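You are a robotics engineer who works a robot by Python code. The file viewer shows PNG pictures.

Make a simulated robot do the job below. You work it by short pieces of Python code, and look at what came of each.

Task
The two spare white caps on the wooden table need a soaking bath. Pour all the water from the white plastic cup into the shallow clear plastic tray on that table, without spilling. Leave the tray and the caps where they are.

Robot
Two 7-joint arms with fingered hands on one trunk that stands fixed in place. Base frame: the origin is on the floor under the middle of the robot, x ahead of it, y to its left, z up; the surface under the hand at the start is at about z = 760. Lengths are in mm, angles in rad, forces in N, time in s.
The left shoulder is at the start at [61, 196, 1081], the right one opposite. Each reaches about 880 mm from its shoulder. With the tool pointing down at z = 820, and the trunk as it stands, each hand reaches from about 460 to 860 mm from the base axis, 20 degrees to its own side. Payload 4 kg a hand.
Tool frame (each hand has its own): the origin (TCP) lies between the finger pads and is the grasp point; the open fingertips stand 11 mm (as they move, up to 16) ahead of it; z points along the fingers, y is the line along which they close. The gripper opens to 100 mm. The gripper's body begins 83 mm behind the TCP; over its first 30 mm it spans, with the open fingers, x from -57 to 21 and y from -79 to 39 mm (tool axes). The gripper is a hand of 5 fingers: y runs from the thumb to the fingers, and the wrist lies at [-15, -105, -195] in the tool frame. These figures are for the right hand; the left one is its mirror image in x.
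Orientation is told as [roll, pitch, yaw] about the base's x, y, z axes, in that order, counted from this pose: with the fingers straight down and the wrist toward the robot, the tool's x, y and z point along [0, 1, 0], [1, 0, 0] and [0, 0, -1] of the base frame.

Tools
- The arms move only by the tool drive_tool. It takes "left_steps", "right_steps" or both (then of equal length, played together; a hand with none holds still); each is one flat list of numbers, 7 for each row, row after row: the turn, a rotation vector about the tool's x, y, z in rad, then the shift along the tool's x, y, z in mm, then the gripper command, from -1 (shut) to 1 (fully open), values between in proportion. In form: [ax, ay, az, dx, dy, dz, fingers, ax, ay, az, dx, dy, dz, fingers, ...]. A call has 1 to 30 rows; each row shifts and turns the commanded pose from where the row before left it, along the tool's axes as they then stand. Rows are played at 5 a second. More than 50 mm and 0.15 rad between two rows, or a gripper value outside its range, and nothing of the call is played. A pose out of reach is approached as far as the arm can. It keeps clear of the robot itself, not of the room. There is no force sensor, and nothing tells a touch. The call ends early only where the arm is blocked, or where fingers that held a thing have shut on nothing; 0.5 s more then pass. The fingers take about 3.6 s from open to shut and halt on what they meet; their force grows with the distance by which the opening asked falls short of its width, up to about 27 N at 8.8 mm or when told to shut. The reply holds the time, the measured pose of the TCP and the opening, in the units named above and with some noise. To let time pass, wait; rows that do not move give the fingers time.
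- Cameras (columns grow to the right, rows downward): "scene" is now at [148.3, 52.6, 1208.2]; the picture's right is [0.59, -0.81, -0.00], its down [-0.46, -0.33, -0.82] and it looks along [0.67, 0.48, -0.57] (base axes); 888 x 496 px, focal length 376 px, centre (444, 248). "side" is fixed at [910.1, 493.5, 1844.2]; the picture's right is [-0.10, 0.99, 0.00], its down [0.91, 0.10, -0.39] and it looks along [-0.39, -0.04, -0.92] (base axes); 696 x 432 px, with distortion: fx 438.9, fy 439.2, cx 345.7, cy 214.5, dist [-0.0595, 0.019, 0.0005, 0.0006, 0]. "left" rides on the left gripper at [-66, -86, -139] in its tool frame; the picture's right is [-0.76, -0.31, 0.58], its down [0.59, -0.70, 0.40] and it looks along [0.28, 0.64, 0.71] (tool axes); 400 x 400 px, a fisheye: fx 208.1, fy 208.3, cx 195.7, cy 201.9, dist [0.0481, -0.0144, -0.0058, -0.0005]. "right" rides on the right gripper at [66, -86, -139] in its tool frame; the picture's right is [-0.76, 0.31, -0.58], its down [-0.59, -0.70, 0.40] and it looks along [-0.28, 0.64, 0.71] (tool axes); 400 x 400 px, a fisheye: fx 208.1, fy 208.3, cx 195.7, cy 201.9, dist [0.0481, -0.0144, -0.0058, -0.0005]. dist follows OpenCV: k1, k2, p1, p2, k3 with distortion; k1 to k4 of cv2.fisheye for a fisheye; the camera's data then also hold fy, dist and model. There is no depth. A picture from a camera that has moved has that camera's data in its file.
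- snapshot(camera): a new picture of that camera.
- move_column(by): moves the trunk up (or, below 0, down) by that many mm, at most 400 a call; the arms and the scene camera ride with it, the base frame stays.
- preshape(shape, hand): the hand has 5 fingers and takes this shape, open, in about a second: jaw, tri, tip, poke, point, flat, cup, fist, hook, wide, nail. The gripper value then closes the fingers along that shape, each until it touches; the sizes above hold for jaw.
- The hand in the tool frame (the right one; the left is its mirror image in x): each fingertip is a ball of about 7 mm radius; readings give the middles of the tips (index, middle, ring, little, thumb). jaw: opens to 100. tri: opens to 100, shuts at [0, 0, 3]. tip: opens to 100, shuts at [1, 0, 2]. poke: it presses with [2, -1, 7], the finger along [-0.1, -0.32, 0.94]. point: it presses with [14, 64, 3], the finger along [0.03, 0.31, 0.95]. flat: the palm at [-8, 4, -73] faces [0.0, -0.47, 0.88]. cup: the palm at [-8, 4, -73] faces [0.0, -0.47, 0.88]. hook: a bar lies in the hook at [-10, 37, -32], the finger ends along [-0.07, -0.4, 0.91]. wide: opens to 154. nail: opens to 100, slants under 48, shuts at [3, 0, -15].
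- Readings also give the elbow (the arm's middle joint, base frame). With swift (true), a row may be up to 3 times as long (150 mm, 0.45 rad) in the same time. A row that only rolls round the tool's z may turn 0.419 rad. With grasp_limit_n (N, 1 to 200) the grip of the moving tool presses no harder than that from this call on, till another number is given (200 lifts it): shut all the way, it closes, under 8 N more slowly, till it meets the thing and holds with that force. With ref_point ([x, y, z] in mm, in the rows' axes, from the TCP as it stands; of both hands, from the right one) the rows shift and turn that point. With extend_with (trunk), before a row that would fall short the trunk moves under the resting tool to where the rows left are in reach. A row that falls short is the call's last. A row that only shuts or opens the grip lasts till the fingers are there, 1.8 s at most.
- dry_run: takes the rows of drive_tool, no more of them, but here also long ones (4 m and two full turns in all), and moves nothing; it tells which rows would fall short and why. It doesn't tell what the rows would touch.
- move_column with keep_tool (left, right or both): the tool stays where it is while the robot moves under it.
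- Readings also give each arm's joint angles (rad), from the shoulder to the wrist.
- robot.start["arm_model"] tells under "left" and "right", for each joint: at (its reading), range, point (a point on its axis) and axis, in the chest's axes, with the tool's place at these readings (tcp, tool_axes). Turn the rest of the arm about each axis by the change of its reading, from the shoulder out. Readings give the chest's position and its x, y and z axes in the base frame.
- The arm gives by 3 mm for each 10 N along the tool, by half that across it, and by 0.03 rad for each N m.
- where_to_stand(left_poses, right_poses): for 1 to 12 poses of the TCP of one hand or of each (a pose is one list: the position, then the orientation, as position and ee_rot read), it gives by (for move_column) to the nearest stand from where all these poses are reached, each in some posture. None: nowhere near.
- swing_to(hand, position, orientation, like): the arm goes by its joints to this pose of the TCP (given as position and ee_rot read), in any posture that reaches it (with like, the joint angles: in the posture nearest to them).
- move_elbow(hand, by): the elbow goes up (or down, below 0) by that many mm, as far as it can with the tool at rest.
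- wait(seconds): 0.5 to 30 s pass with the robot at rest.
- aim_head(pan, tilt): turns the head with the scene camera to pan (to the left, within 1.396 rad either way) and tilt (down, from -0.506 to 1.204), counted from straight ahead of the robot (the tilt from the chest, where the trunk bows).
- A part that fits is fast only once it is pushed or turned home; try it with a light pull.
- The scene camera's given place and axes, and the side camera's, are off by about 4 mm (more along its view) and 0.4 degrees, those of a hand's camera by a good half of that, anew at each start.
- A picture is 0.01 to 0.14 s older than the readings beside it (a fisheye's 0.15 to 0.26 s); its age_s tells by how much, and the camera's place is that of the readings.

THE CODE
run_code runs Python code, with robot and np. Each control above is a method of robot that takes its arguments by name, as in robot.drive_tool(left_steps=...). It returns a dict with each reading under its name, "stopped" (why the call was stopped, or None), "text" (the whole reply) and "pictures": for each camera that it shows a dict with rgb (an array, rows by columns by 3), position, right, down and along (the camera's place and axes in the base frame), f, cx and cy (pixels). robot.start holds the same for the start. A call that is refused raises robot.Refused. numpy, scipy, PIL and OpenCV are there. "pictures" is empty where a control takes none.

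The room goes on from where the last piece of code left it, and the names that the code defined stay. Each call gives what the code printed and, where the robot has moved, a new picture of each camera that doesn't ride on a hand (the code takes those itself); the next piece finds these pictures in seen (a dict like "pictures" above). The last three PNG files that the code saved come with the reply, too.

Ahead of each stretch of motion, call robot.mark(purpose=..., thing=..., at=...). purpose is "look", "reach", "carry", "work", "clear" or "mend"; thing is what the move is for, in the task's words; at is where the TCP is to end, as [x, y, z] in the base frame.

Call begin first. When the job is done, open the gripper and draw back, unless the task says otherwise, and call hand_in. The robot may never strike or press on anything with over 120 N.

Request:
begin()

```text
The code runs in /workdir/runs/start0.
clock: 0.0
left_position: [313.5, 484.0, 1171.1]
left_ee_rot: [0.001, -0.001, 0.001]
left_finger_gap: 99.7
left_shape: jaw
left_fingertips: [[-5.8, 55.6, -0.3], [11.2, 56.7, 3.9], [26.9, 57.8, -0.3], [43.2, 52.9, -20.9], [0.3, -58.0, 3.2]]
left_joint angles: [-0.297, 1.501, 1.532, 1.869, 1.677, -2.011, 0.253]
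left_elbow: [62.3, 538.3, 1084.7]
right_position: [542.3, 91.1, 1092.4]
right_ee_rot: [0.0, -0.002, 0.001]
right_finger_gap: 99.9
right_shape: jaw
right_fingertips: [[6.6, 55.1, -0.2], [-11.0, 57.1, 3.5], [-27.9, 56.9, -0.2], [-42.8, 52.6, -21.0], [0.4, -58.1, 3.1]]
right_joint angles: [2.142, 0.185, -1.484, 1.583, -1.78, 1.62, -1.758]
right_elbow: [371.3, -229.9, 1225.0]
trunk travel left (down, up): [-280.0, 467.0]
chest position: [42.4, 0.7, 1082.6]
chest axes: [[0.9904, 0.0004, -0.1385], [-0.0005, 1.0, -0.0002], [0.1385, 0.0003, 0.9904]]
head pan, tilt: [0.625, 0.602]
at 0 s; pictures: scene, side
```

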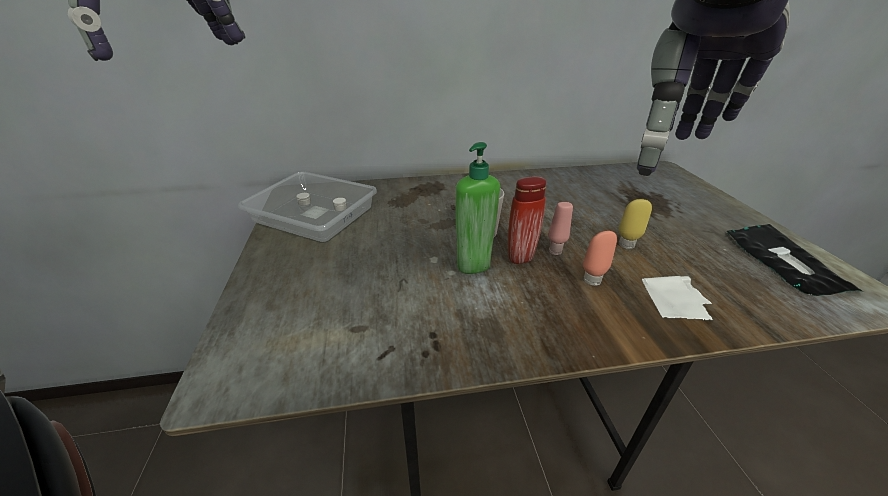

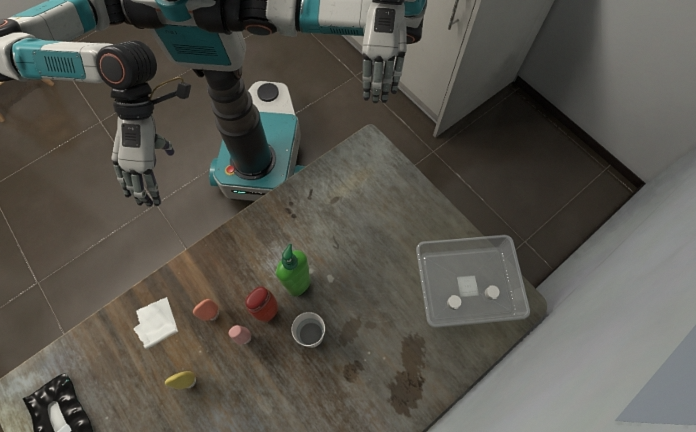

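```python
import cv2, json
from PIL import Image
print(robot.start.keys())
print(json.dumps(robot.start['arm_model'],default=lambda o: np.array(o).tolist()))
P={}
for c in ['scene','side','left','right']:
    r=robot.snapshot(camera=c)
    P[c]=r['pictures'][c]
    print(c,{k:v for k,v in P[c].items() if k!='rgb'})
def crop(img,x0,y0,x1,y1,s,name):
    Image.fromarray(img[y0:y1,x0:x1]).resize(((x1-x0)*s,(y1-y0)*s),Image.BICUBIC).save(name)
crop(P['side']['rgb'],220,230,370,380,6,'a.png')
crop(P['scene']['rgb'],430,130,590,290,6,'b.png')
Image.fromarray(np.hstack([P['left']['rgb'],P['right']['rgb']])).resize((1600,800),Image.BICUBIC).save('c.png')
```

```text
dict_keys(['stopped', 'text', 'clock', 'left_position', 'left_ee_rot', 'left_finger_gap', 'left_shape', 'left_fingertips', 'left_joint angles', 'left_elbow', 'right_position', 'right_ee_rot', 'right_finger_gap', 'right_shape', 'right_fingertips', 'right_joint angles', 'right_elbow', 'trunk travel left (down, up)', 'chest position', 'chest axes', 'head pan, tilt', 'pictures', 'arm_model'])
{"left": {"at": [-0.29758, 1.50133, 1.53327, 1.86925, 1.67796, -2.0101, 0.2536], "range": [[-1.15192, 2.96706], [-0.40143, 2.56563], [-2.56563, 2.56563], [0.03491, 2.51327], [-2.86234, 2.86234], [-2.00713, 2.00713], [-3.00197, 3.00197]], "point": [[19.5, 125.0, 0.3], [19.5, 196.0, 0.3], [17.4, 298.7, -6.5], [22.5, 540.5, 6.2], [57.2, 547.0, 106.0], [126.0, 498.1, 304.2], [164.9, 498.1, 265.3]], "axis": [[0.0, -1.0, -0.0002], [0.9562, 0.0001, -0.2928], [0.0203, -0.9976, 0.0661], [0.9445, -0.0025, -0.3284], [-0.3193, 0.2273, -0.92], [-0.1775, -0.968, -0.1775], [-0.7067, -0.0001, 0.7075]], "slides": [false, false, false, false, false, false, false], "tcp": [257.2, 483.1, 125.7], "tool_axes": [[0.0001, 1.0, 0.0003], [0.9903, -0.0001, 0.1387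], [0.1387, 0.0002, -0.9903]]}, "right": {"at": [2.14134, 0.18483, -1.48336, 1.58319, -1.78041, 1.61984, -1.75772], "range": [[-1.15192, 2.96706], [-0.40143, 2.56563], [-2.56563, 2.56563], [0.03491, 2.51327], [-2.86234, 2.86234], [-2.00713, 2.00713], [-3.00197, 3.00197]], "point": [[19.5, -125.4, 0.2], [19.5, -196.4, 0.2], [104.7, -215.3, 54.9], [306.6, -229.7, 187.8], [341.6, -135.4, 220.8], [362.4, 76.0, 256.6], [401.2, 76.0, 217.7]], "axis": [[0.0, -1.0, -0.0002], [0.5405, 0.0002, -0.8413], [0.827, -0.1838, 0.5313], [-0.5519, -0.0861, 0.8294], [0.0964, 0.9814, 0.166], [-0.6954, 0.1858, -0.6942], [0.7066, 0.0003, -0.7076]], "slides": [false, false, false, false, false, false, false], "tcp": [493.5, 91.1, 78.1], "tool_axes": [[-0.0003, 1.0, 0.0002], [0.9904, 0.0003, 0.1384], [0.1384, 0.0002, -0.9904]]}}
scene {'position': array([ 148.3,   52.6, 1208.2]), 'right': array([ 5.855e-01, -8.107e-01, -1.000e-04]), 'down': array([-0.4589, -0.3314, -0.8244]), 'along': array([ 0.6683,  0.4827, -0.5661]), 'f': 375.9, 'cx': 444.0, 'cy': 248.0, 'age_s': 0.04}
side {'position': array([ 910.1,  493.5, 1844.2]), 'right': array([-0.1044,  0.9945,  0.    ]), 'down': array([ 0.9149,  0.0961, -0.3922]), 'along': array([-0.39  , -0.041 , -0.9199]), 'f': 438.9, 'cx': 345.7, 'cy': 214.5, 'fy': 439.2, 'dist': array([-0.0595,  0.019 ,  0.0005,  0.0006,  0.    ]), 'model': 'radial', 'age_s': 0.027}
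left {'position': array([ 226.7,  417.2, 1310. ]), 'right': array([-0.3068, -0.7571, -0.5769]), 'down': array([-0.7036,  0.5886, -0.3981]), 'along': array([ 0.6409,  0.2837, -0.7133]), 'f': 208.1, 'cx': 195.7, 'cy': 201.9, 'fy': 208.3, 'dist': array([ 0.0481, -0.0144, -0.0058, -0.0005]), 'model': 'fisheye', 'age_s': 0.217}
right {'position': array([ 455. ,  157.2, 1230. ]), 'right': array([ 0.3073, -0.7576,  0.5759]), 'down': array([-0.7032, -0.5885, -0.399 ]), 'along': array([ 0.6412, -0.2824, -0.7135]), 'f': 208.1, 'cx': 195.7, 'cy': 201.9, 'fy': 208.3, 'dist': array([ 0.0481, -0.0144, -0.0058, -0.0005]), 'model': 'fisheye', 'age_s': 0.213}
at 0 s; pictures: a.png, b.png, c.png
```

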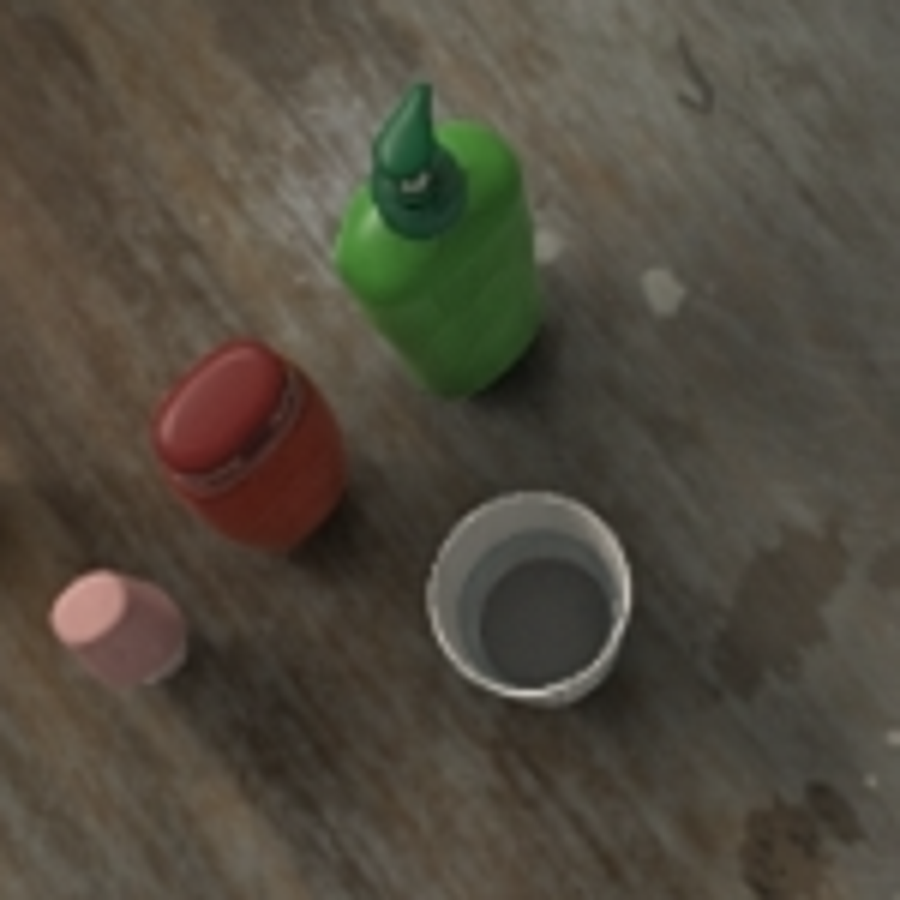

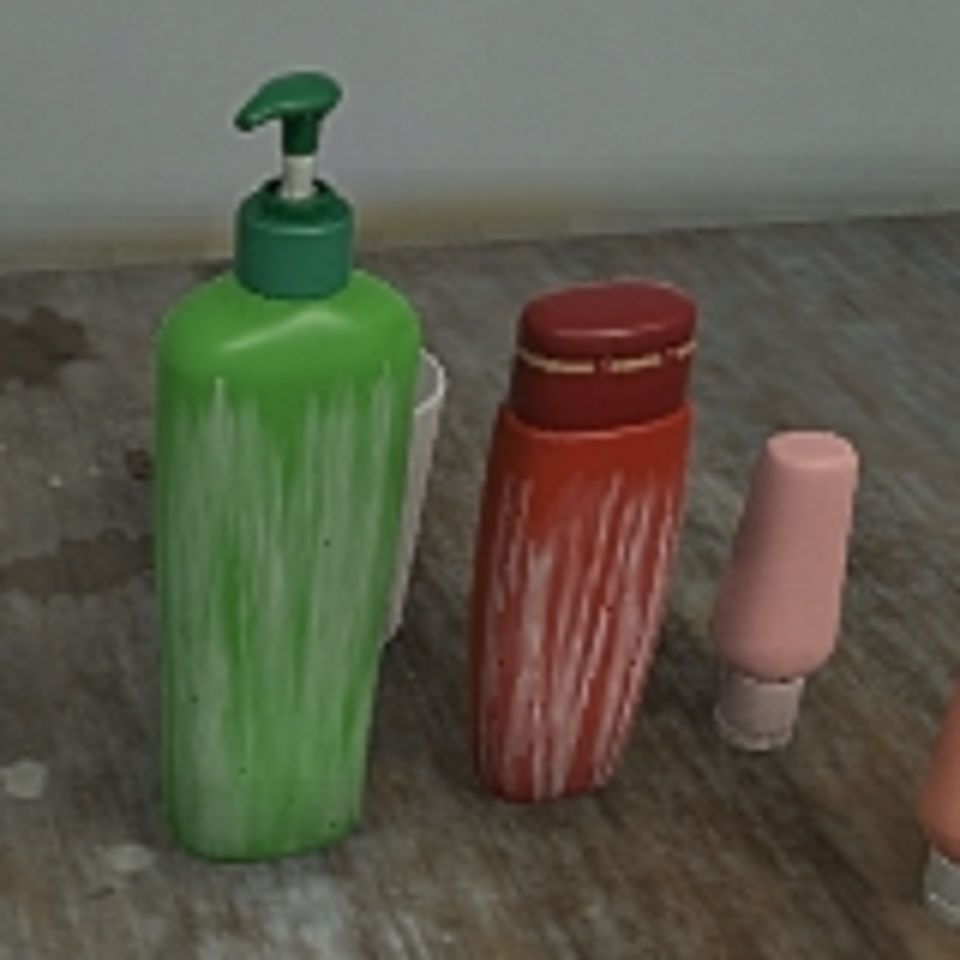

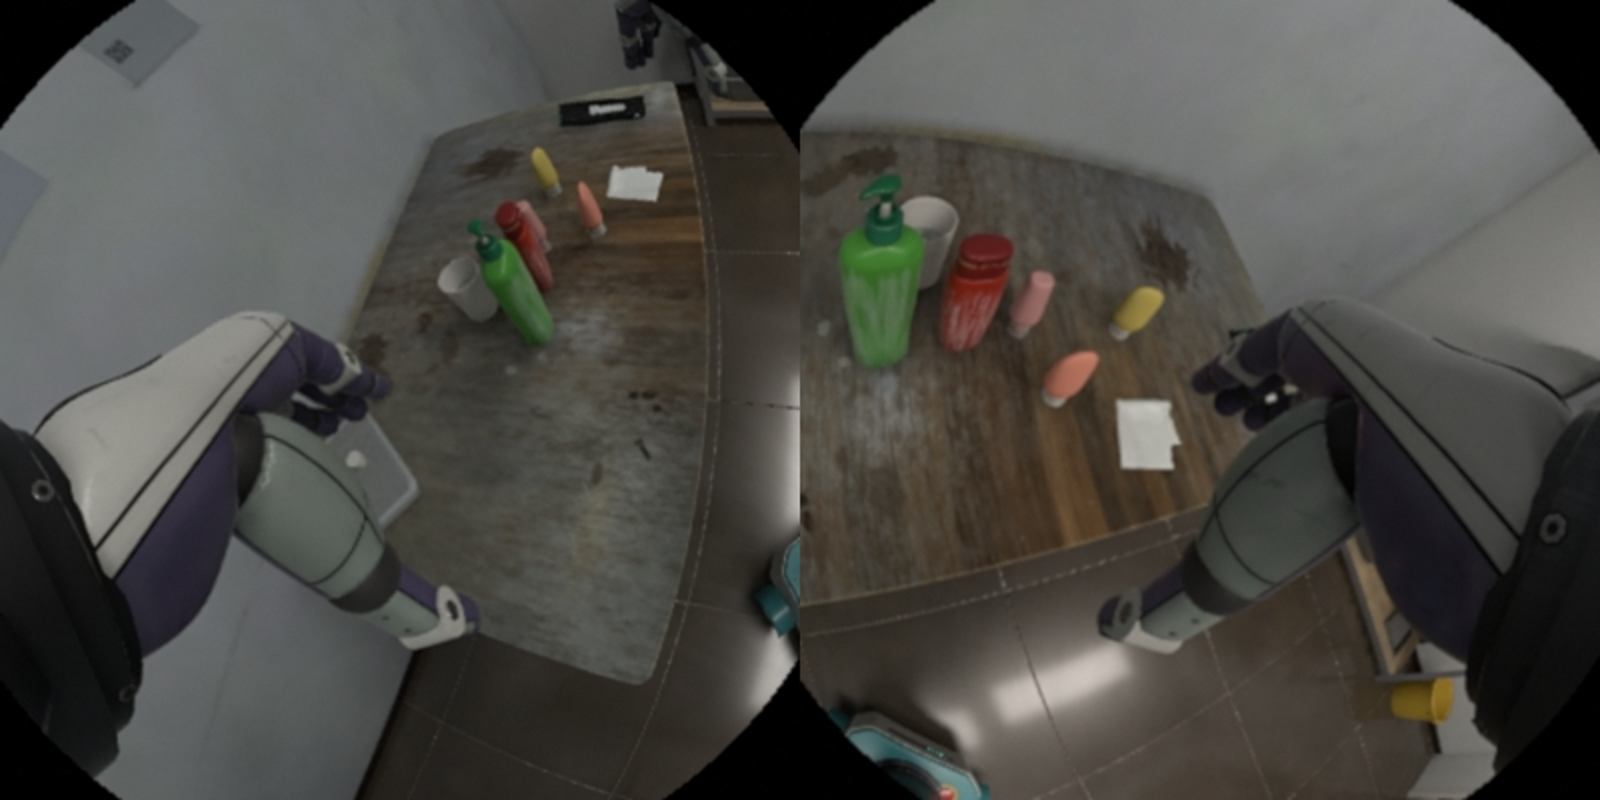

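```python
np.set_printoptions(precision=3,suppress=True,linewidth=160)
def camR(c):
    R=np.array([c['right'],c['down'],c['along']],float)
    u,s,vt=np.linalg.svd(R); return u@vt
def K(c): return np.array([[c['f'],0,c['cx']],[0,c.get('fy',c['f']),c['cy']],[0,0,1.]])
def proj(c,X):
    X=np.atleast_2d(np.array(X,float)); Y=(X-np.array(c['position']))@camR(c).T
    if c.get('model')=='fisheye':
        r=np.hypot(Y[:,0],Y[:,1]); th=np.arctan2(r,Y[:,2]); d=c['dist']
        td=th*(1+d[0]*th**2+d[1]*th**4+d[2]*th**6+d[3]*th**8)
        return np.stack([c['f']*td*Y[:,0]/r+c['cx'],c['fy']*td*Y[:,1]/r+c['cy']],1)
    d=np.array(c.get('dist',np.zeros(5)),float)
    return cv2.projectPoints(Y,np.zeros(3),np.zeros(3),K(c),d)[0][:,0]
def ray(c,uv):
    p=np.array(uv,float).reshape(1,1,2)
    if c.get('model')=='fisheye': q=cv2.fisheye.undistortPoints(p,K(c),np.array(c['dist'],float))[0,0]
    else: q=cv2.undistortPoints(p,K(c),np.array(c.get('dist',np.zeros(5)),float))[0,0]
    d=camR(c).T@np.array([q[0],q[1],1]); return np.array(c['position'],float),d/np.linalg.norm(d)
def onz(c,uv,z):
    o,d=ray(c,uv); return o+d*(z-o[2])/d[2]
def tri(obs):
    A=np.zeros((3,3));b=np.zeros(3);rs=[ray(c,uv) for c,uv in obs]
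    for o,d in rs:
        M=np.eye(3)-np.outer(d,d);A+=M;b+=M@o
    X=np.linalg.solve(A,b)
    return X,[round(float(np.linalg.norm(np.cross(X-o,d))),1) for o,d in rs]
def avg(cam,n=6):
    ims=[]
    for i in range(n):
        c=robot.snapshot(camera=cam)['pictures'][cam]; ims.append(c['rgb'].astype(float))
    c=dict(c); c['rgb']=np.mean(ims,0).round().astype(np.uint8); return c
def zoom(c,x0,y0,x1,y1,s,pts=(),gain=1.0,grid=True,step=10):
    im=np.array(Image.fromarray(c['rgb'][y0:y1,x0:x1]).resize(((x1-x0)*s,(y1-y0)*s),Image.BICUBIC))
    im=np.ascontiguousarray(np.clip(im*gain,0,255).astype(np.uint8))
    f=lambda u,v:(int(round((u-x0+.5)*s-.5)),int(round((v-y0+.5)*s-.5)))
    if grid:
        for u in range((x0//step+1)*step,x1,step):
            a=f(u,y0);cv2.line(im,(a[0],0),(a[0],8),(255,255,0),1);cv2.putText(im,str(u),(a[0]-12,20),0,0.4,(255,255,0),1)
        for v in range((y0//step+1)*step,y1,step):
            a=f(x0,v);cv2.line(im,(0,a[1]),(8,a[1]),(255,255,0),1);cv2.putText(im,str(v),(10,a[1]+4),0,0.4,(255,255,0),1)
    for X,col in pts:
        for u,v in proj(c,X):
            if abs(u)<5000 and abs(v)<5000: cv2.circle(im,f(u,v),1,col,-1)
    return im
def save(im,n): Image.fromarray(im).save(n)
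P0={c:avg(c) for c in ['scene','side','left','right']}
save(zoom(P0['side'],400,215,570,345,7,gain=1.4),'a.png')
save(zoom(P0['scene'],225,155,395,255,7,gain=1.4),'b.png')
save(np.hstack([zoom(P0['left'],205,90,295,180,9,gain=1.6),zoom(P0['right'],15,80,105,170,9,gain=1.6)]),'c.png')
```

```text
at 0 s; pictures: a.png, b.png, c.png
```

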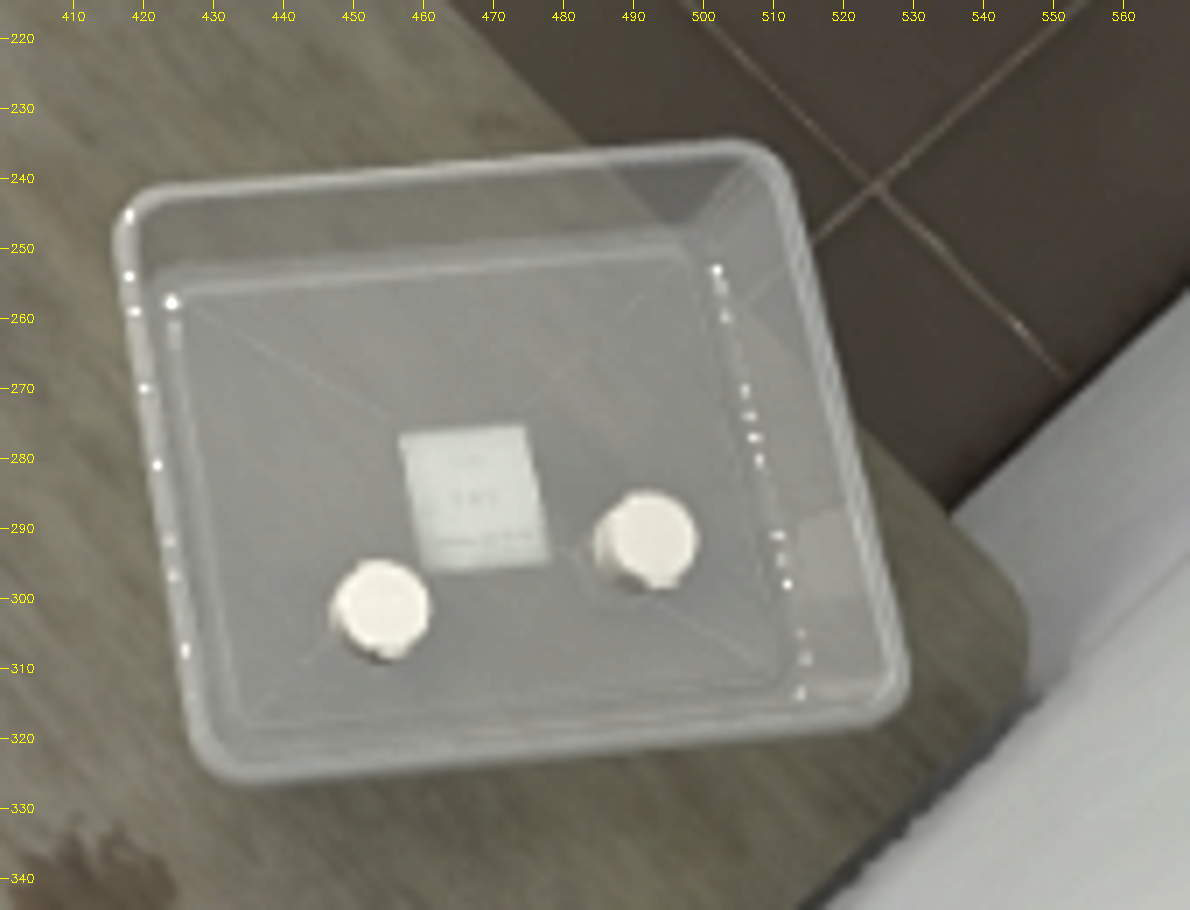

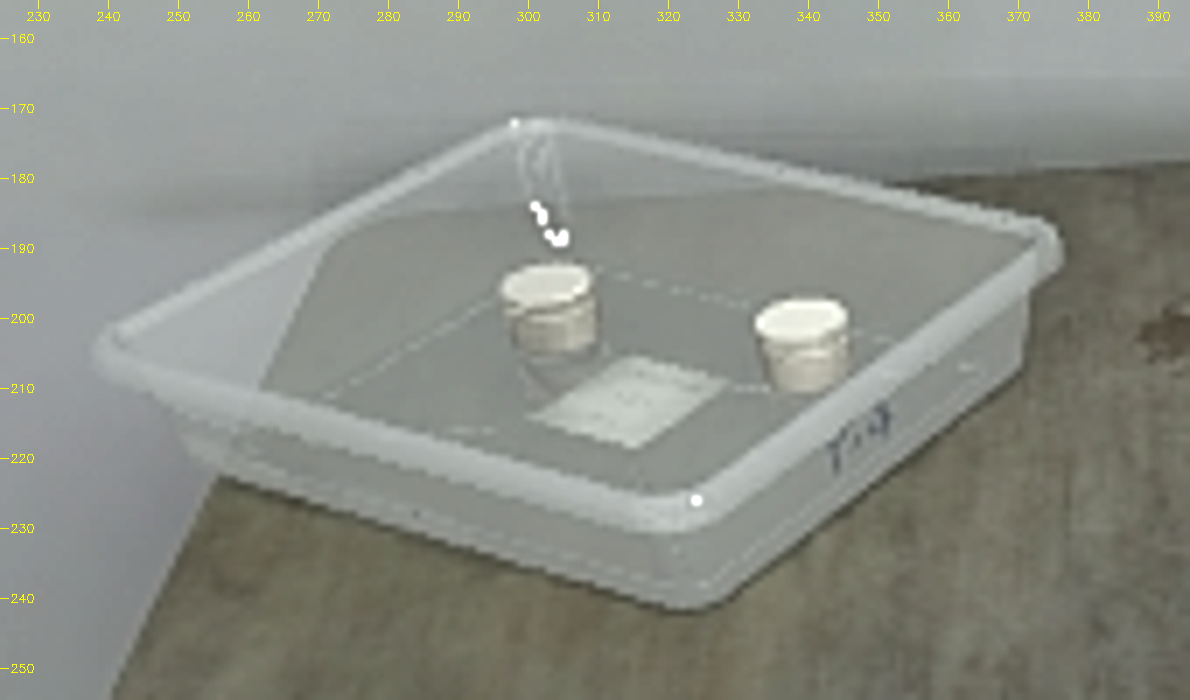

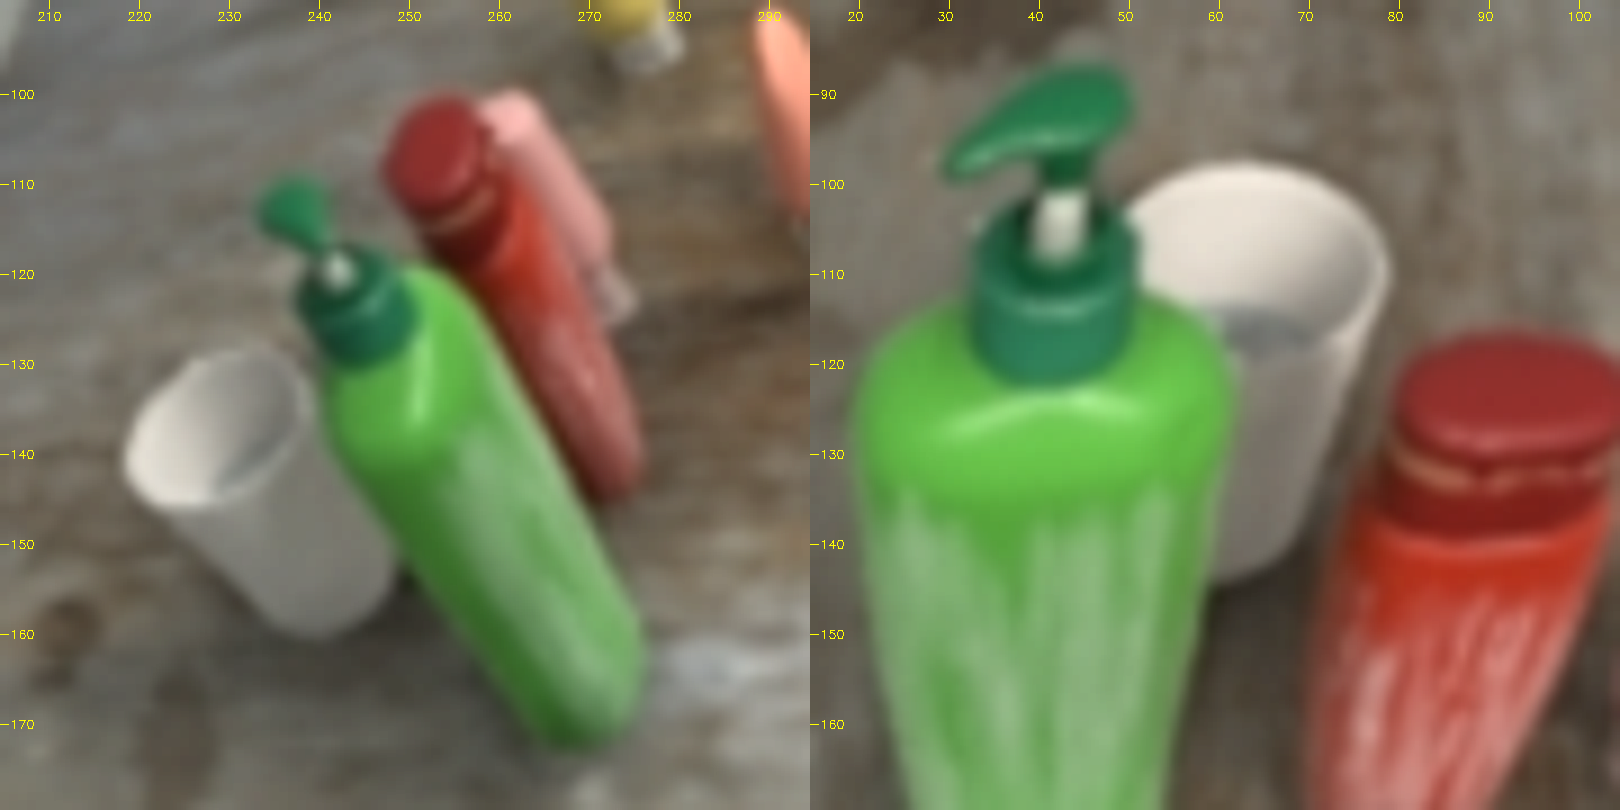

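```python
S,D,L,Rr=P0['scene'],P0['side'],P0['left'],P0['right']
def z2(x0,y0,s): return lambda a,b:(x0+(a+.5)/s-.5,y0+(b+.5)/s-.5)
sd=z2(400,215,7); sc=z2(225,155,7); lf=z2(205,90,9); rt=lambda a,b:z2(15,80,9)(a-810,b)
sd0=z2(220,230,6); sc0=z2(430,130,6)
print('cap1',tri([(D,sd(383,605)),(S,sc(802,318))]))
print('cap2',tri([(D,sd(651,537)),(S,sc(547,285))]))
print('label',tri([(D,sd(475,499)),(S,sc(632,401))]))
print('label corners',tri([(D,sd(400,435)),(S,sc(632,449))]),tri([(D,sd(550,563)),(S,sc(636,357))]))
print('tray corner near',tri([(D,sd(133,205)),(S,sc(680,508))]))
print('tray corner left',tri([(D,sd(768,158)),(S,sc(105,342))]))
print('tray corner far',tri([(D,sd(893,705)),(S,sc(535,124))]))
print('tray corner right',tri([(D,sd(213,765)),(S,sc(1053,232))]))
print('cup rim',tri([(D,sd0(529,595)),(L,lf(219,428)),(Rr,rt(1252,255))]))
print('pump stem',tri([(D,sd0(415,183)),(L,lf(338,270)),(Rr,rt(1060,232)),(S,sc0(298,180))]))
print('pump tip',tri([(D,sd0(425,87)),(Rr,rt(950,170)),(S,sc0(240,122))]))
print('red top',tri([(D,sd0(220,405)),(L,lf(436,146)),(Rr,rt(1515,385)),(S,sc0(608,305))]))
print('pink top',tri([(D,sd0(90,607)),(L,lf(508,112)),(S,sc0(810,445))]))
print('stain',tri([(D,sd0(662,291)),(S,sc0(22,779)),(L,(255.5,185))]))
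for n,uv in dict(c1=(372,124),c2=(547,305),w1=(500,357),w2=(430,428),f1=(0,378),f2=(250,206)).items(): print(n,onz(D,uv,760))
for uv in [(375,180),(665,161),(165,432),(888,332)]: print(onz(S,uv,760))
```

```text
cap1 (array([660.613, 732.938, 789.691]), [1.6, 1.6])
cap2 (array([626.569, 827.241, 788.351]), [2.0, 2.0])
label (array([613.227, 770.914, 766.03 ]), [1.7, 1.7])
label corners (array([592.099, 743.907, 765.962]), [1.9, 1.9]) (array([634.547, 797.083, 765.973]), [0.8, 0.8])
tray corner near (array([532.26 , 636.267, 811.214]), [0.1, 0.1])
tray corner left (array([490.221, 864.541, 812.526]), [1.1, 1.1])
tray corner far (array([682.424, 900.921, 811.314]), [2.0, 2.0])
tray corner right (array([725.288, 672.277, 814.037]), [2.1, 2.1])
cup rim (array([768.925, 398.88 , 860.058]), [5.9, 2.6, 7.3])
pump stem (array([650.915, 349.512, 978.083]), [5.4, 3.5, 8.2, 5.2])
pump tip (array([ 626.276,  353.413, 1003.925]), [4.3, 7.5, 3.5])
red top (array([726.571, 287.174, 932.452]), [4.1, 3.3, 7.9, 3.7])
pink top (array([795.532, 237.306, 872.707]), [1.6, 3.2, 2.3])
stain (array([626.529, 424.779, 759.874]), [2.2, 3.9, 4.7])
c1 [153.521 492.092 760.   ]
c2 [642.121 971.069 760.   ]
w1 [779.001 849.536 760.   ]
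w2 [949.816 688.335 760.   ]
f1 [ 959.215 -333.853  760.   ]
f2 [452.594 184.026 760.   ]
[840.428 795.93  760.   ]
[1484.314  151.452  760.   ]
[152.493 478.915 760.   ]
[ 899.301 -275.269  760.   ]
at 0 s; pictures: none, as the robot has not moved
```

```python
def ortho(c,z=760,x0=300,x1=1150,y0=-100,y1=1000,s=1.0):
    xs=np.arange(x0,x1,s);ys=np.arange(y0,y1,s)
    X,Y=np.meshgrid(xs,ys,indexing='ij')
    uv=proj(c,np.stack([X.ravel(),Y.ravel(),np.full(X.size,z)],1)).reshape(*X.shape,2).astype(np.float32)
    return cv2.remap(c['rgb'],uv[...,0],uv[...,1],cv2.INTER_CUBIC)
O={k:ortho(P0[k]) for k in P0}
im=np.vstack([np.hstack([O['scene'],O['side']]),np.hstack([O['left'],O['right']])])
save(cv2.resize(np.clip(im*1.5,0,255).astype(np.uint8),None,fx=.75,fy=.75,interpolation=cv2.INTER_AREA),'a.png')
def hp(im):
    g=np.log(im.astype(np.float32).mean(2)+5); return cv2.GaussianBlur(g,(0,0),2.5)-cv2.GaussianBlur(g,(0,0),14)
H={k:hp(O[k]) for k in O}
matches=[]
for i in range(60,800,40):
  for j in range(60,1050,40):
    X=np.array([300+i,-100+j,760.])
    if not(700<X[0]+X[1]<1560) or X[1]-X[0]>260: continue
    t=H['side'][i-32:i+32,j-32:j+32]; ob={'side':proj(D,X)[0]}; sh={}
    for k in ['scene','left','right']:
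        w=H[k][i-52:i+52,j-52:j+52]
        m=cv2.matchTemplate(w,t,cv2.TM_CCOEFF_NORMED); a,b=np.unravel_index(m.argmax(),m.shape)
        if m.max()>0.8 and 0<a<40 and 0<b<40:
            da=0.5*(m[a-1,b]-m[a+1,b])/(m[a-1,b]-2*m[a,b]+m[a+1,b]); db=0.5*(m[a,b-1]-m[a,b+1])/(m[a,b-1]-2*m[a,b]+m[a,b+1])
            sh[k]=(round(float(a-20+da),1),round(float(b-20+db),1)); ob[k]=proj(P0[k],X+[a-20+da,b-20+db,0])[0]
    if sh: matches.append((X,ob)); print(X[:2],sh)
```

```text
left': (-7.4, 0.0)}
[360. 400.] {'scene': (0.9, 2.1), 'left': (-7.9, 0.1)}
[360. 440.] {'scene': (0.7, 2.5), 'left': (-8.1, 0.2)}
[360. 480.] {'scene': (0.9, 2.9), 'left': (-8.0, 0.5)}
[360. 520.] {'scene': (0.6, 3.2), 'left': (-8.3, 0.9)}
[360. 560.] {'scene': (0.9, 4.0), 'left': (-8.7, 0.9)}
[360. 600.] {'scene': (1.1, 4.6), 'left': (-8.9, 1.0)}
[400. 320.] {'scene': (1.6, 1.9), 'left': (-6.7, -0.1)}
[400. 360.] {'scene': (1.6, 1.9), 'left': (-7.0, -0.0)}
[400. 400.] {'scene': (1.7, 2.4), 'left': (-7.1, 0.4)}
[400. 440.] {'scene': (1.3, 3.0), 'left': (-7.5, 0.7)}
[400. 480.] {'scene': (1.2, 2.9), 'left': (-7.9, 0.4)}
[400. 520.] {'scene': (1.4, 3.5), 'left': (-7.8, 0.8)}
[400. 560.] {'scene': (1.1, 4.0), 'left': (-8.3, 1.2)}
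[400. 600.] {'scene': (1.5, 4.6), 'left': (-8.5, 1.0)}
[400. 640.] {'scene': (1.0, 5.2)}
[440. 280.] {'scene': (1.9, 2.0), 'left': (-6.2, 0.0)}
[440. 320.] {'scene': (1.9, 2.1), 'left': (-6.4, 0.2)}
[440. 360.] {'scene': (1.7, 2.3), 'left': (-6.9, 0.2)}
[440. 400.] {'scene': (1.8, 2.5), 'left': (-6.9, 0.4)}
[440. 440.] {'scene': (1.7, 3.0), 'left': (-7.0, 0.7)}
[440. 480.] {'scene': (2.0, 3.6), 'left': (-7.1, 0.9)}
[440. 520.] {'scene': (1.6, 4.3), 'left': (-7.5, 0.9)}
[440. 560.] {'scene': (2.1, 4.7), 'left': (-7.9, 1.1)}
[440. 600.] {'scene': (1.8, 5.3), 'left': (-8.1, 1.5)}
[440. 640.] {'scene': (1.7, 5.8), 'left': (-7.8, 1.6)}
[440. 680.] {'scene': (1.4, 6.0)}
[480. 240.] {'scene': (2.5, 2.3), 'left': (-5.5, -0.3), 'right': (-11.2, 6.4)}
[480. 280.] {'scene': (2.1, 2.0), 'left': (-6.0, -0.1)}
[480. 320.] {'scene': (2.1, 2.1), 'left': (-6.2, 0.1)}
[480. 360.] {'scene': (2.5, 2.6), 'left': (-6.1, 0.7)}
[480. 400.] {'scene': (2.2, 2.9), 'left': (-6.3, 1.0)}
[480. 440.] {'scene': (1.9, 3.3), 'left': (-6.8, 0.9)}
[480. 480.] {'scene': (2.1, 4.0), 'left': (-7.2, 1.1)}
[480. 520.] {'scene': (2.2, 4.5), 'left': (-7.3, 1.4)}
[480. 560.] {'scene': (2.2, 4.8), 'left': (-7.0, 1.7)}
[480. 600.] {'scene': (2.1, 4.9), 'left': (-7.8, 1.0)}
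[520. 200.] {'scene': (2.8, 1.9), 'left': (-4.8, -0.4), 'right': (-10.6, 5.9)}
[520. 240.] {'scene': (2.7, 2.2), 'left': (-5.1, -0.0), 'right': (-10.5, 6.7)}
[520. 280.] {'scene': (2.9, 2.7), 'left': (-5.2, 0.8)}
[520. 320.] {'scene': (2.8, 3.2), 'left': (-5.5, 0.6)}
[520. 360.] {'scene': (2.7, 3.2), 'left': (-5.8, 0.7)}
[520. 400.] {'scene': (3.1, 3.7), 'left': (-6.2, 1.2)}
[520. 440.] {'scene': (2.9, 3.9), 'left': (-6.5, 1.3)}
[520. 480.] {'scene': (2.6, 4.4), 'left': (-6.8, 1.2)}
[520. 520.] {'scene': (2.7, 5.0), 'left': (-6.6, 1.8)}
[520. 560.] {'scene': (2.4, 4.9), 'left': (-6.8, 1.7)}
[520. 600.] {'scene': (1.8, 5.5), 'left': (-7.7, 1.7)}
[560. 160.] {'scene': (3.3, 1.9), 'left': (-3.7, -0.3), 'right': (-8.8, 6.7)}
[560. 200.] {'scene': (3.2, 2.0), 'left': (-4.4, 0.2), 'right': (-9.5, 6.6)}
[560. 240.] {'scene': (2.8, 2.3), 'left': (-5.1, -0.1), 'right': (-10.3, 7.2)}
[560. 400.] {'scene': (3.1, 3.7), 'left': (-5.8, 0.8)}
[560. 440.] {'scene': (3.1, 3.9), 'left': (-5.8, 1.1)}
[560. 480.] {'scene': (2.9, 4.4), 'left': (-6.0, 1.4)}
[560. 520.] {'scene': (3.2, 4.9), 'left': (-6.1, 2.1)}
[560. 560.] {'scene': (3.3, 5.7), 'left': (-6.7, 1.8)}
[560. 600.] {'left': (-6.5, 3.5)}
[600. 120.] {'scene': (3.3, 1.6), 'right': (-9.2, 6.2)}
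[600. 160.] {'scene': (3.4, 1.9), 'left': (-3.5, -0.5), 'right': (-8.8, 6.9)}
[600. 200.] {'scene': (3.8, 2.6), 'left': (-4.0, 0.1), 'right': (-9.3, 7.3)}
[600. 240.] {'scene': (3.1, 2.4), 'left': (-4.6, -0.1), 'right': (-9.9, 7.3)}
[600. 400.] {'scene': (3.0, 3.8), 'left': (-5.5, 1.0)}
[600. 440.] {'scene': (4.2, 4.7), 'left': (-5.3, 2.0)}
[600. 480.] {'scene': (3.9, 5.0), 'left': (-5.1, 2.0)}
[600. 520.] {'scene': (3.6, 5.4), 'left': (-5.7, 1.6)}
[600. 560.] {'scene': (3.6, 6.2), 'left': (-6.5, 2.3)}
[600. 600.] {'scene': (4.1, 6.7), 'left': (-6.0, 2.8)}
[600. 640.] {'left': (-1.0, 8.8)}
[600. 680.] {'left': (12.6, 12.1)}
[600. 760.] {'scene': (7.1, 11.3)}
[640.  80.] {'scene': (3.8, 2.2), 'left': (-3.4, -0.6), 'right': (-8.2, 6.2)}
[640. 120.] {'scene': (3.5, 1.6), 'left': (-4.2, -0.9), 'right': (-9.2, 6.2)}
[640. 160.] {'scene': (4.2, 2.5), 'left': (-2.9, -0.1), 'right': (-8.6, 7.0)}
[640. 200.] {'scene': (4.0, 2.7), 'left': (-3.6, -0.1), 'right': (-9.0, 7.3)}
[640. 240.] {'scene': (3.7, 3.1), 'left': (-3.9, 0.6), 'right': (-9.2, 8.0)}
[640. 400.] {'left': (-5.3, 2.8)}
[640. 440.] {'scene': (4.0, 4.8), 'left': (-4.9, 2.0)}
[640. 480.] {'scene': (4.2, 4.8), 'left': (-5.8, 1.0)}
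[640. 520.] {'scene': (4.0, 5.5), 'left': (-5.6, 1.9)}
[640. 560.] {'scene': (4.1, 6.3), 'left': (-5.9, 2.3)}
[640. 600.] {'scene': (4.3, 6.8), 'left': (-6.1, 2.3)}
[640. 640.] {'scene': (-5.2, 18.9), 'left': (-0.1, 9.0)}
[640. 680.] {'left': (-0.9, 9.0)}
[640. 720.] {'left': (16.5, 10.7)}
[680.  40.] {'scene': (4.5, 3.5), 'left': (-2.3, -0.7), 'right': (-7.1, 7.0)}
[680.  80.] {'scene': (3.7, 2.3), 'left': (-3.0, -0.9), 'right': (-7.5, 6.5)}
[680. 120.] {'scene': (4.7, 3.1), 'left': (-2.4, 0.4), 'right': (-7.1, 8.0)}
[680. 160.] {'scene': (4.5, 3.1), 'left': (-2.7, 0.0), 'right': (-7.7, 7.7)}
[680. 440.] {'left': (-5.3, 1.4)}
[680. 480.] {'scene': (4.8, 5.9), 'left': (-5.1, 2.2)}
[680. 520.] {'scene': (4.9, 6.2), 'left': (-5.1, 2.2)}
[680. 560.] {'scene': (4.9, 6.7), 'left': (-5.5, 2.5)}
[680. 600.] {'scene': (4.7, 7.1), 'left': (-5.0, 2.8)}
[680. 640.] {'scene': (-11.5, 17.9), 'left': (-3.1, 8.0)}
[680. 680.] {'left': (14.4, 11.9)}
[680. 720.] {'left': (19.0, 12.3)}
[720.   0.] {'scene': (5.9, 3.0), 'left': (-2.8, 0.3), 'right': (-7.2, 7.3)}
[720.  40.] {'scene': (5.7, 2.7), 'left': (-3.8, 0.2), 'right': (-8.2, 7.3)}
[720. 480.] {'scene': (5.3, 6.2), 'left': (-4.0, 2.2)}
[720. 520.] {'scene': (5.6, 6.2), 'left': (-4.3, 2.3)}
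[720. 560.] {'scene': (5.4, 6.6), 'left': (-4.8, 2.4)}
[720. 600.] {'scene': (5.2, 7.3), 'left': (-4.9, 2.8)}
[720. 640.] {'left': (-3.7, 6.1)}
[760. -40.] {'scene': (5.7, 3.1), 'left': (-0.3, -3.4), 'right': (-5.1, 5.9)}
[760.   0.] {'scene': (6.1, 3.0), 'left': (-2.1, -0.4), 'right': (-6.9, 7.6)}
[760.  40.] {'scene': (6.3, 2.8), 'left': (0.1, 2.0), 'right': (-3.9, 9.9)}
[760. 480.] {'left': (-4.6, 2.8)}
[760. 520.] {'scene': (5.7, 6.5), 'left': (-4.4, 2.7)}
[760. 560.] {'scene': (5.7, 7.1), 'left': (-4.1, 2.7)}
[760. 600.] {'scene': (6.2, 7.9), 'left': (-5.2, 1.9)}
[760. 640.] {'scene': (6.2, 8.4)}
[800. -40.] {'scene': (6.6, 3.9), 'left': (-0.0, -3.6), 'right': (-4.8, 6.0)}
[800.   0.] {'scene': (15.9, 11.9), 'left': (6.5, 2.0), 'right': (-0.2, 11.0)}
[800.  40.] {'scene': (17.3, 8.5), 'left': (5.4, 3.4), 'right': (-0.4, 11.9)}
[800.  80.] {'scene': (15.4, 7.4), 'right': (-1.2, 10.8)}
[800. 480.] {'left': (-4.1, 3.1)}
[800. 520.] {'scene': (6.3, 6.1), 'left': (-4.0, 2.6)}
[800. 560.] {'scene': (6.7, 7.7), 'left': (-3.9, 2.7)}
[800. 600.] {'scene': (6.7, 8.2), 'left': (-4.9, 1.6), 'right': (-11.3, 12.1)}
[800. 640.] {'scene': (6.7, 8.5)}
[800. 680.] {'scene': (6.9, 9.3)}
[840. -40.] {'scene': (6.2, 2.8), 'left': (0.7, -3.9), 'right': (-4.0, 7.0)}
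[840.   0.] {'scene': (17.9, 11.4), 'left': (9.2, 1.0), 'right': (2.0, 11.3)}
[840.  40.] {'scene': (16.1, 12.3), 'left': (11.1, -1.8), 'right': (0.2, 13.3)}
[840.  80.] {'scene': (13.2, 10.7)}
[840. 480.] {'left': (-3.8, 3.2)}
[840. 520.] {'left': (-3.8, 3.1)}
[840. 560.] {'scene': (6.9, 9.2), 'left': (-3.8, 3.3)}
[840. 600.] {'scene': (7.5, 8.8), 'left': (-3.5, 3.0)}
[840. 640.] {'scene': (7.9, 9.7), 'right': (-10.2, 11.6)}
[840. 680.] {'scene': (8.0, 10.1), 'right': (-10.0, 11.3)}
[880. -40.] {'scene': (5.6, 3.3), 'left': (-1.9, -5.0)}
[880.  40.] {'right': (-1.2, 13.3)}
[880. 480.] {'left': (-2.8, 3.5)}
[880. 520.] {'left': (-3.3, 4.2)}
[880. 560.] {'left': (-3.8, 3.3)}
[880. 600.] {'scene': (8.2, 8.9), 'left': (-3.0, 4.1), 'right': (-8.3, 14.5)}
[880. 640.] {'scene': (8.7, 10.0), 'right': (-10.9, 11.4)}
[920. -40.] {'scene': (5.7, 3.4)}
[920.   0.] {'scene': (5.9, 3.3)}
[920. 480.] {'left': (-1.8, 3.8)}
[960. -40.] {'scene': (6.1, 3.1)}
[960.   0.] {'scene': (6.1, 3.1)}
[960.  40.] {'scene': (7.0, 3.8), 'right': (-6.0, 9.3)}
at 0 s; pictures: a.png
```

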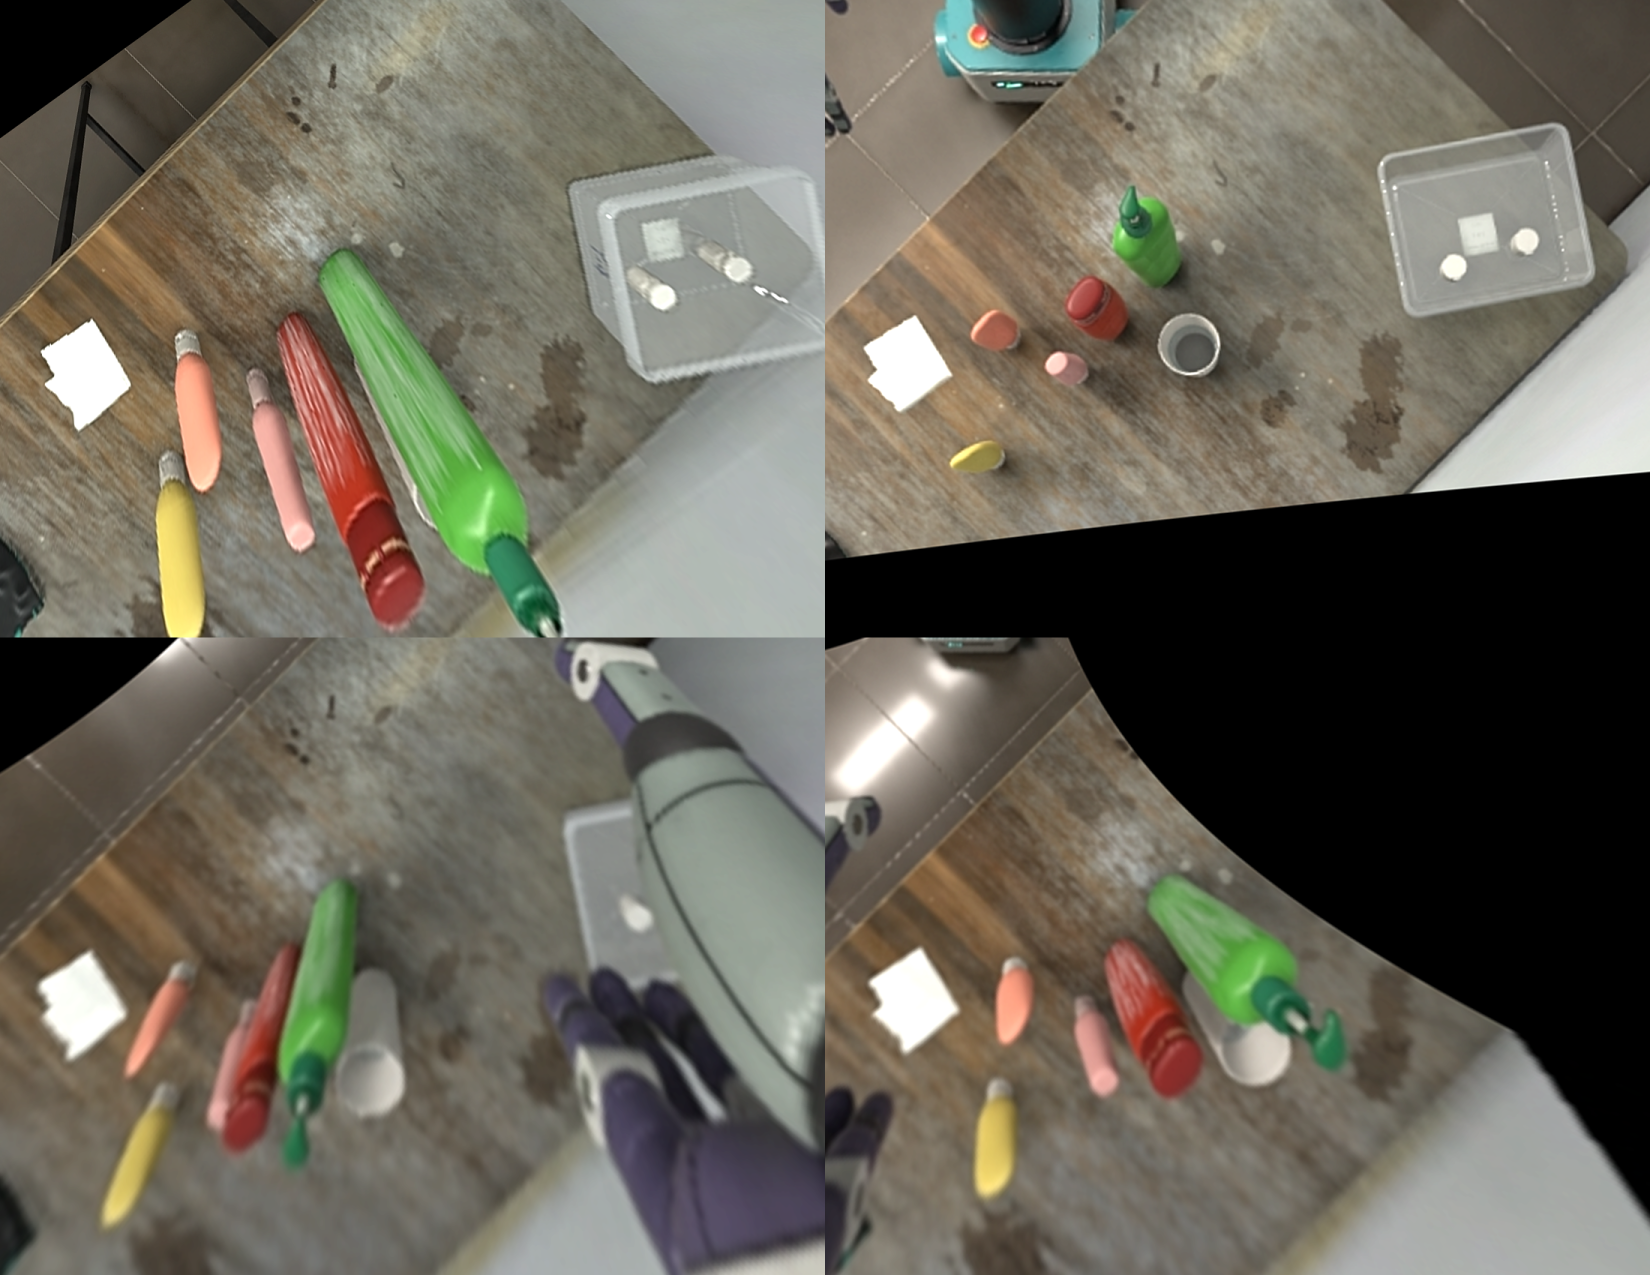

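```python
from scipy.optimize import least_squares
from scipy.spatial.transform import Rotation as Rot, Slerp
def adj(c,p):
    c=dict(c); R=camR(c)@Rot.from_rotvec(p[3:]).as_matrix().T
    c['position']=np.array(c['position'])+p[:3]; c['right'],c['down'],c['along']=R; return c
def rays(c,uv):
    p=np.array(uv,float).reshape(-1,1,2)
    if c.get('model')=='fisheye': q=cv2.fisheye.undistortPoints(p,K(c),np.array(c['dist'],float))[:,0]
    else: q=cv2.undistortPoints(p,K(c),np.array(c.get('dist',np.zeros(5)),float))[:,0]
    return np.c_[q,np.ones(len(q))]@camR(c)
def onzs(c,uv,z):
    d=rays(c,uv);o=np.array(c['position']); return o+d*((z-o[2])/d[:,2])[:,None]
good=[(X,ob) for X,ob in matches if not(480<X[0]<760 and X[1]>590) and not(X[0]>750 and X[1]<100)]
cams=['scene','side','left','right']
feat=[{'side':sd0(415,183),'left':lf(338,270),'right':rt(1060,232),'scene':sc0(298,180)},
{'side':sd0(220,405),'left':lf(436,146),'right':rt(1515,385),'scene':sc0(608,305)},
{'side':sd0(90,607),'left':lf(508,112),'scene':sc0(810,445)},
{'side':sd(383,605),'scene':sc(802,318)},{'side':sd(651,537),'scene':sc(547,285)}]
def res(p):
    C={k:adj(P0[k],p[6*i:6*i+6]) for i,k in enumerate(cams)}; z=p[24]; r=[]
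    for k in ['scene','left','right']:
        g=[ob for X,ob in good if k in ob]
        X=onzs(C['side'],[o['side'] for o in g],z)
        r+=list(((proj(C[k],X)-np.array([o[k] for o in g]))/0.4).ravel())
    for f in feat:
        X,_=tri([(C[k],uv) for k,uv in f.items()])
        for k,uv in f.items(): r+=list((proj(C[k],X)[0]-uv)/0.7)
    for i,k in enumerate(cams):
        s=1 if i<2 else .65
        r+=list(p[6*i:6*i+3]/(3*s))+list(p[6*i+3:6*i+6]/(0.005*s))
    r.append((z-760)/5)
    return np.array(r)
p0=np.zeros(25);p0[24]=760
sol=least_squares(res,p0,loss='soft_l1',f_scale=2,x_scale=np.r_[np.tile([1,1,1,.001,.001,.001],4),1])
print(sol.x[:24].reshape(4,6),sol.x[24],np.sqrt(np.mean(sol.fun**2)))
C={k:adj(P0[k],sol.x[6*i:6*i+6]) for i,k in enumerate(cams)}; ZT=sol.x[24]; camadj={k:sol.x[6*i:6*i+6] for i,k in enumerate(cams)}
for f in feat+[{'side':sd0(529,595),'left':lf(219,428),'right':rt(1252,255)}]: print(tri([(C[k],uv) for k,uv in f.items()]))
cupc=tri([(C['side'],sd0(529,595)),(C['left'],lf(219,428)),(C['right'],rt(1252,255))])[0]
def circ(c,r,z,n=40):
    t=np.linspace(0,2*np.pi,n,endpoint=False); return np.c_[c[0]+r*np.cos(t),c[1]+r*np.sin(t),np.full(n,z)]
def showcup(pts):
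    a=np.hstack([zoom(C['left'],210,120,260,170,14,pts,gain=1.6),zoom(C['right'],40,95,90,145,14,pts,gain=1.6)])
    b=np.hstack([zoom(C['side'],283,305,333,355,14,pts,gain=1.6),zoom(C['scene'],450,177,520,247,10,pts,gain=1.6)])
    save(np.vstack([a,b]),'a.png')
showcup([(circ(cupc,38,cupc[2]),(255,0,0)),(circ(cupc,27,ZT),(0,255,255)),(circ(cupc,32,815),(0,0,255))])
```

```text
[[-6.655  2.335  2.677 -0.004  0.004  0.001]
 [-3.352  2.138  0.084  0.001  0.005  0.005]
 [ 0.989  0.565 -0.143  0.001  0.003  0.   ]
 [ 2.595 -2.904 -1.335 -0.002 -0.001 -0.003]] 762.2758373148758 0.38604813013678546
(array([647.596, 349.935, 977.888]), [1.5, 2.1, 0.8, 2.2])
(array([722.723, 287.545, 932.496]), [0.8, 1.6, 1.0, 0.2])
(array([789.011, 239.743, 872.812]), [1.5, 2.2, 0.8])
(array([650.787, 735.215, 787.423]), [0.1, 0.1])
(array([616.392, 829.618, 786.05 ]), [0.1, 0.1])
(array([765.389, 398.186, 861.374]), [0.2, 1.6, 1.6])
at 0 s; pictures: a.png
```

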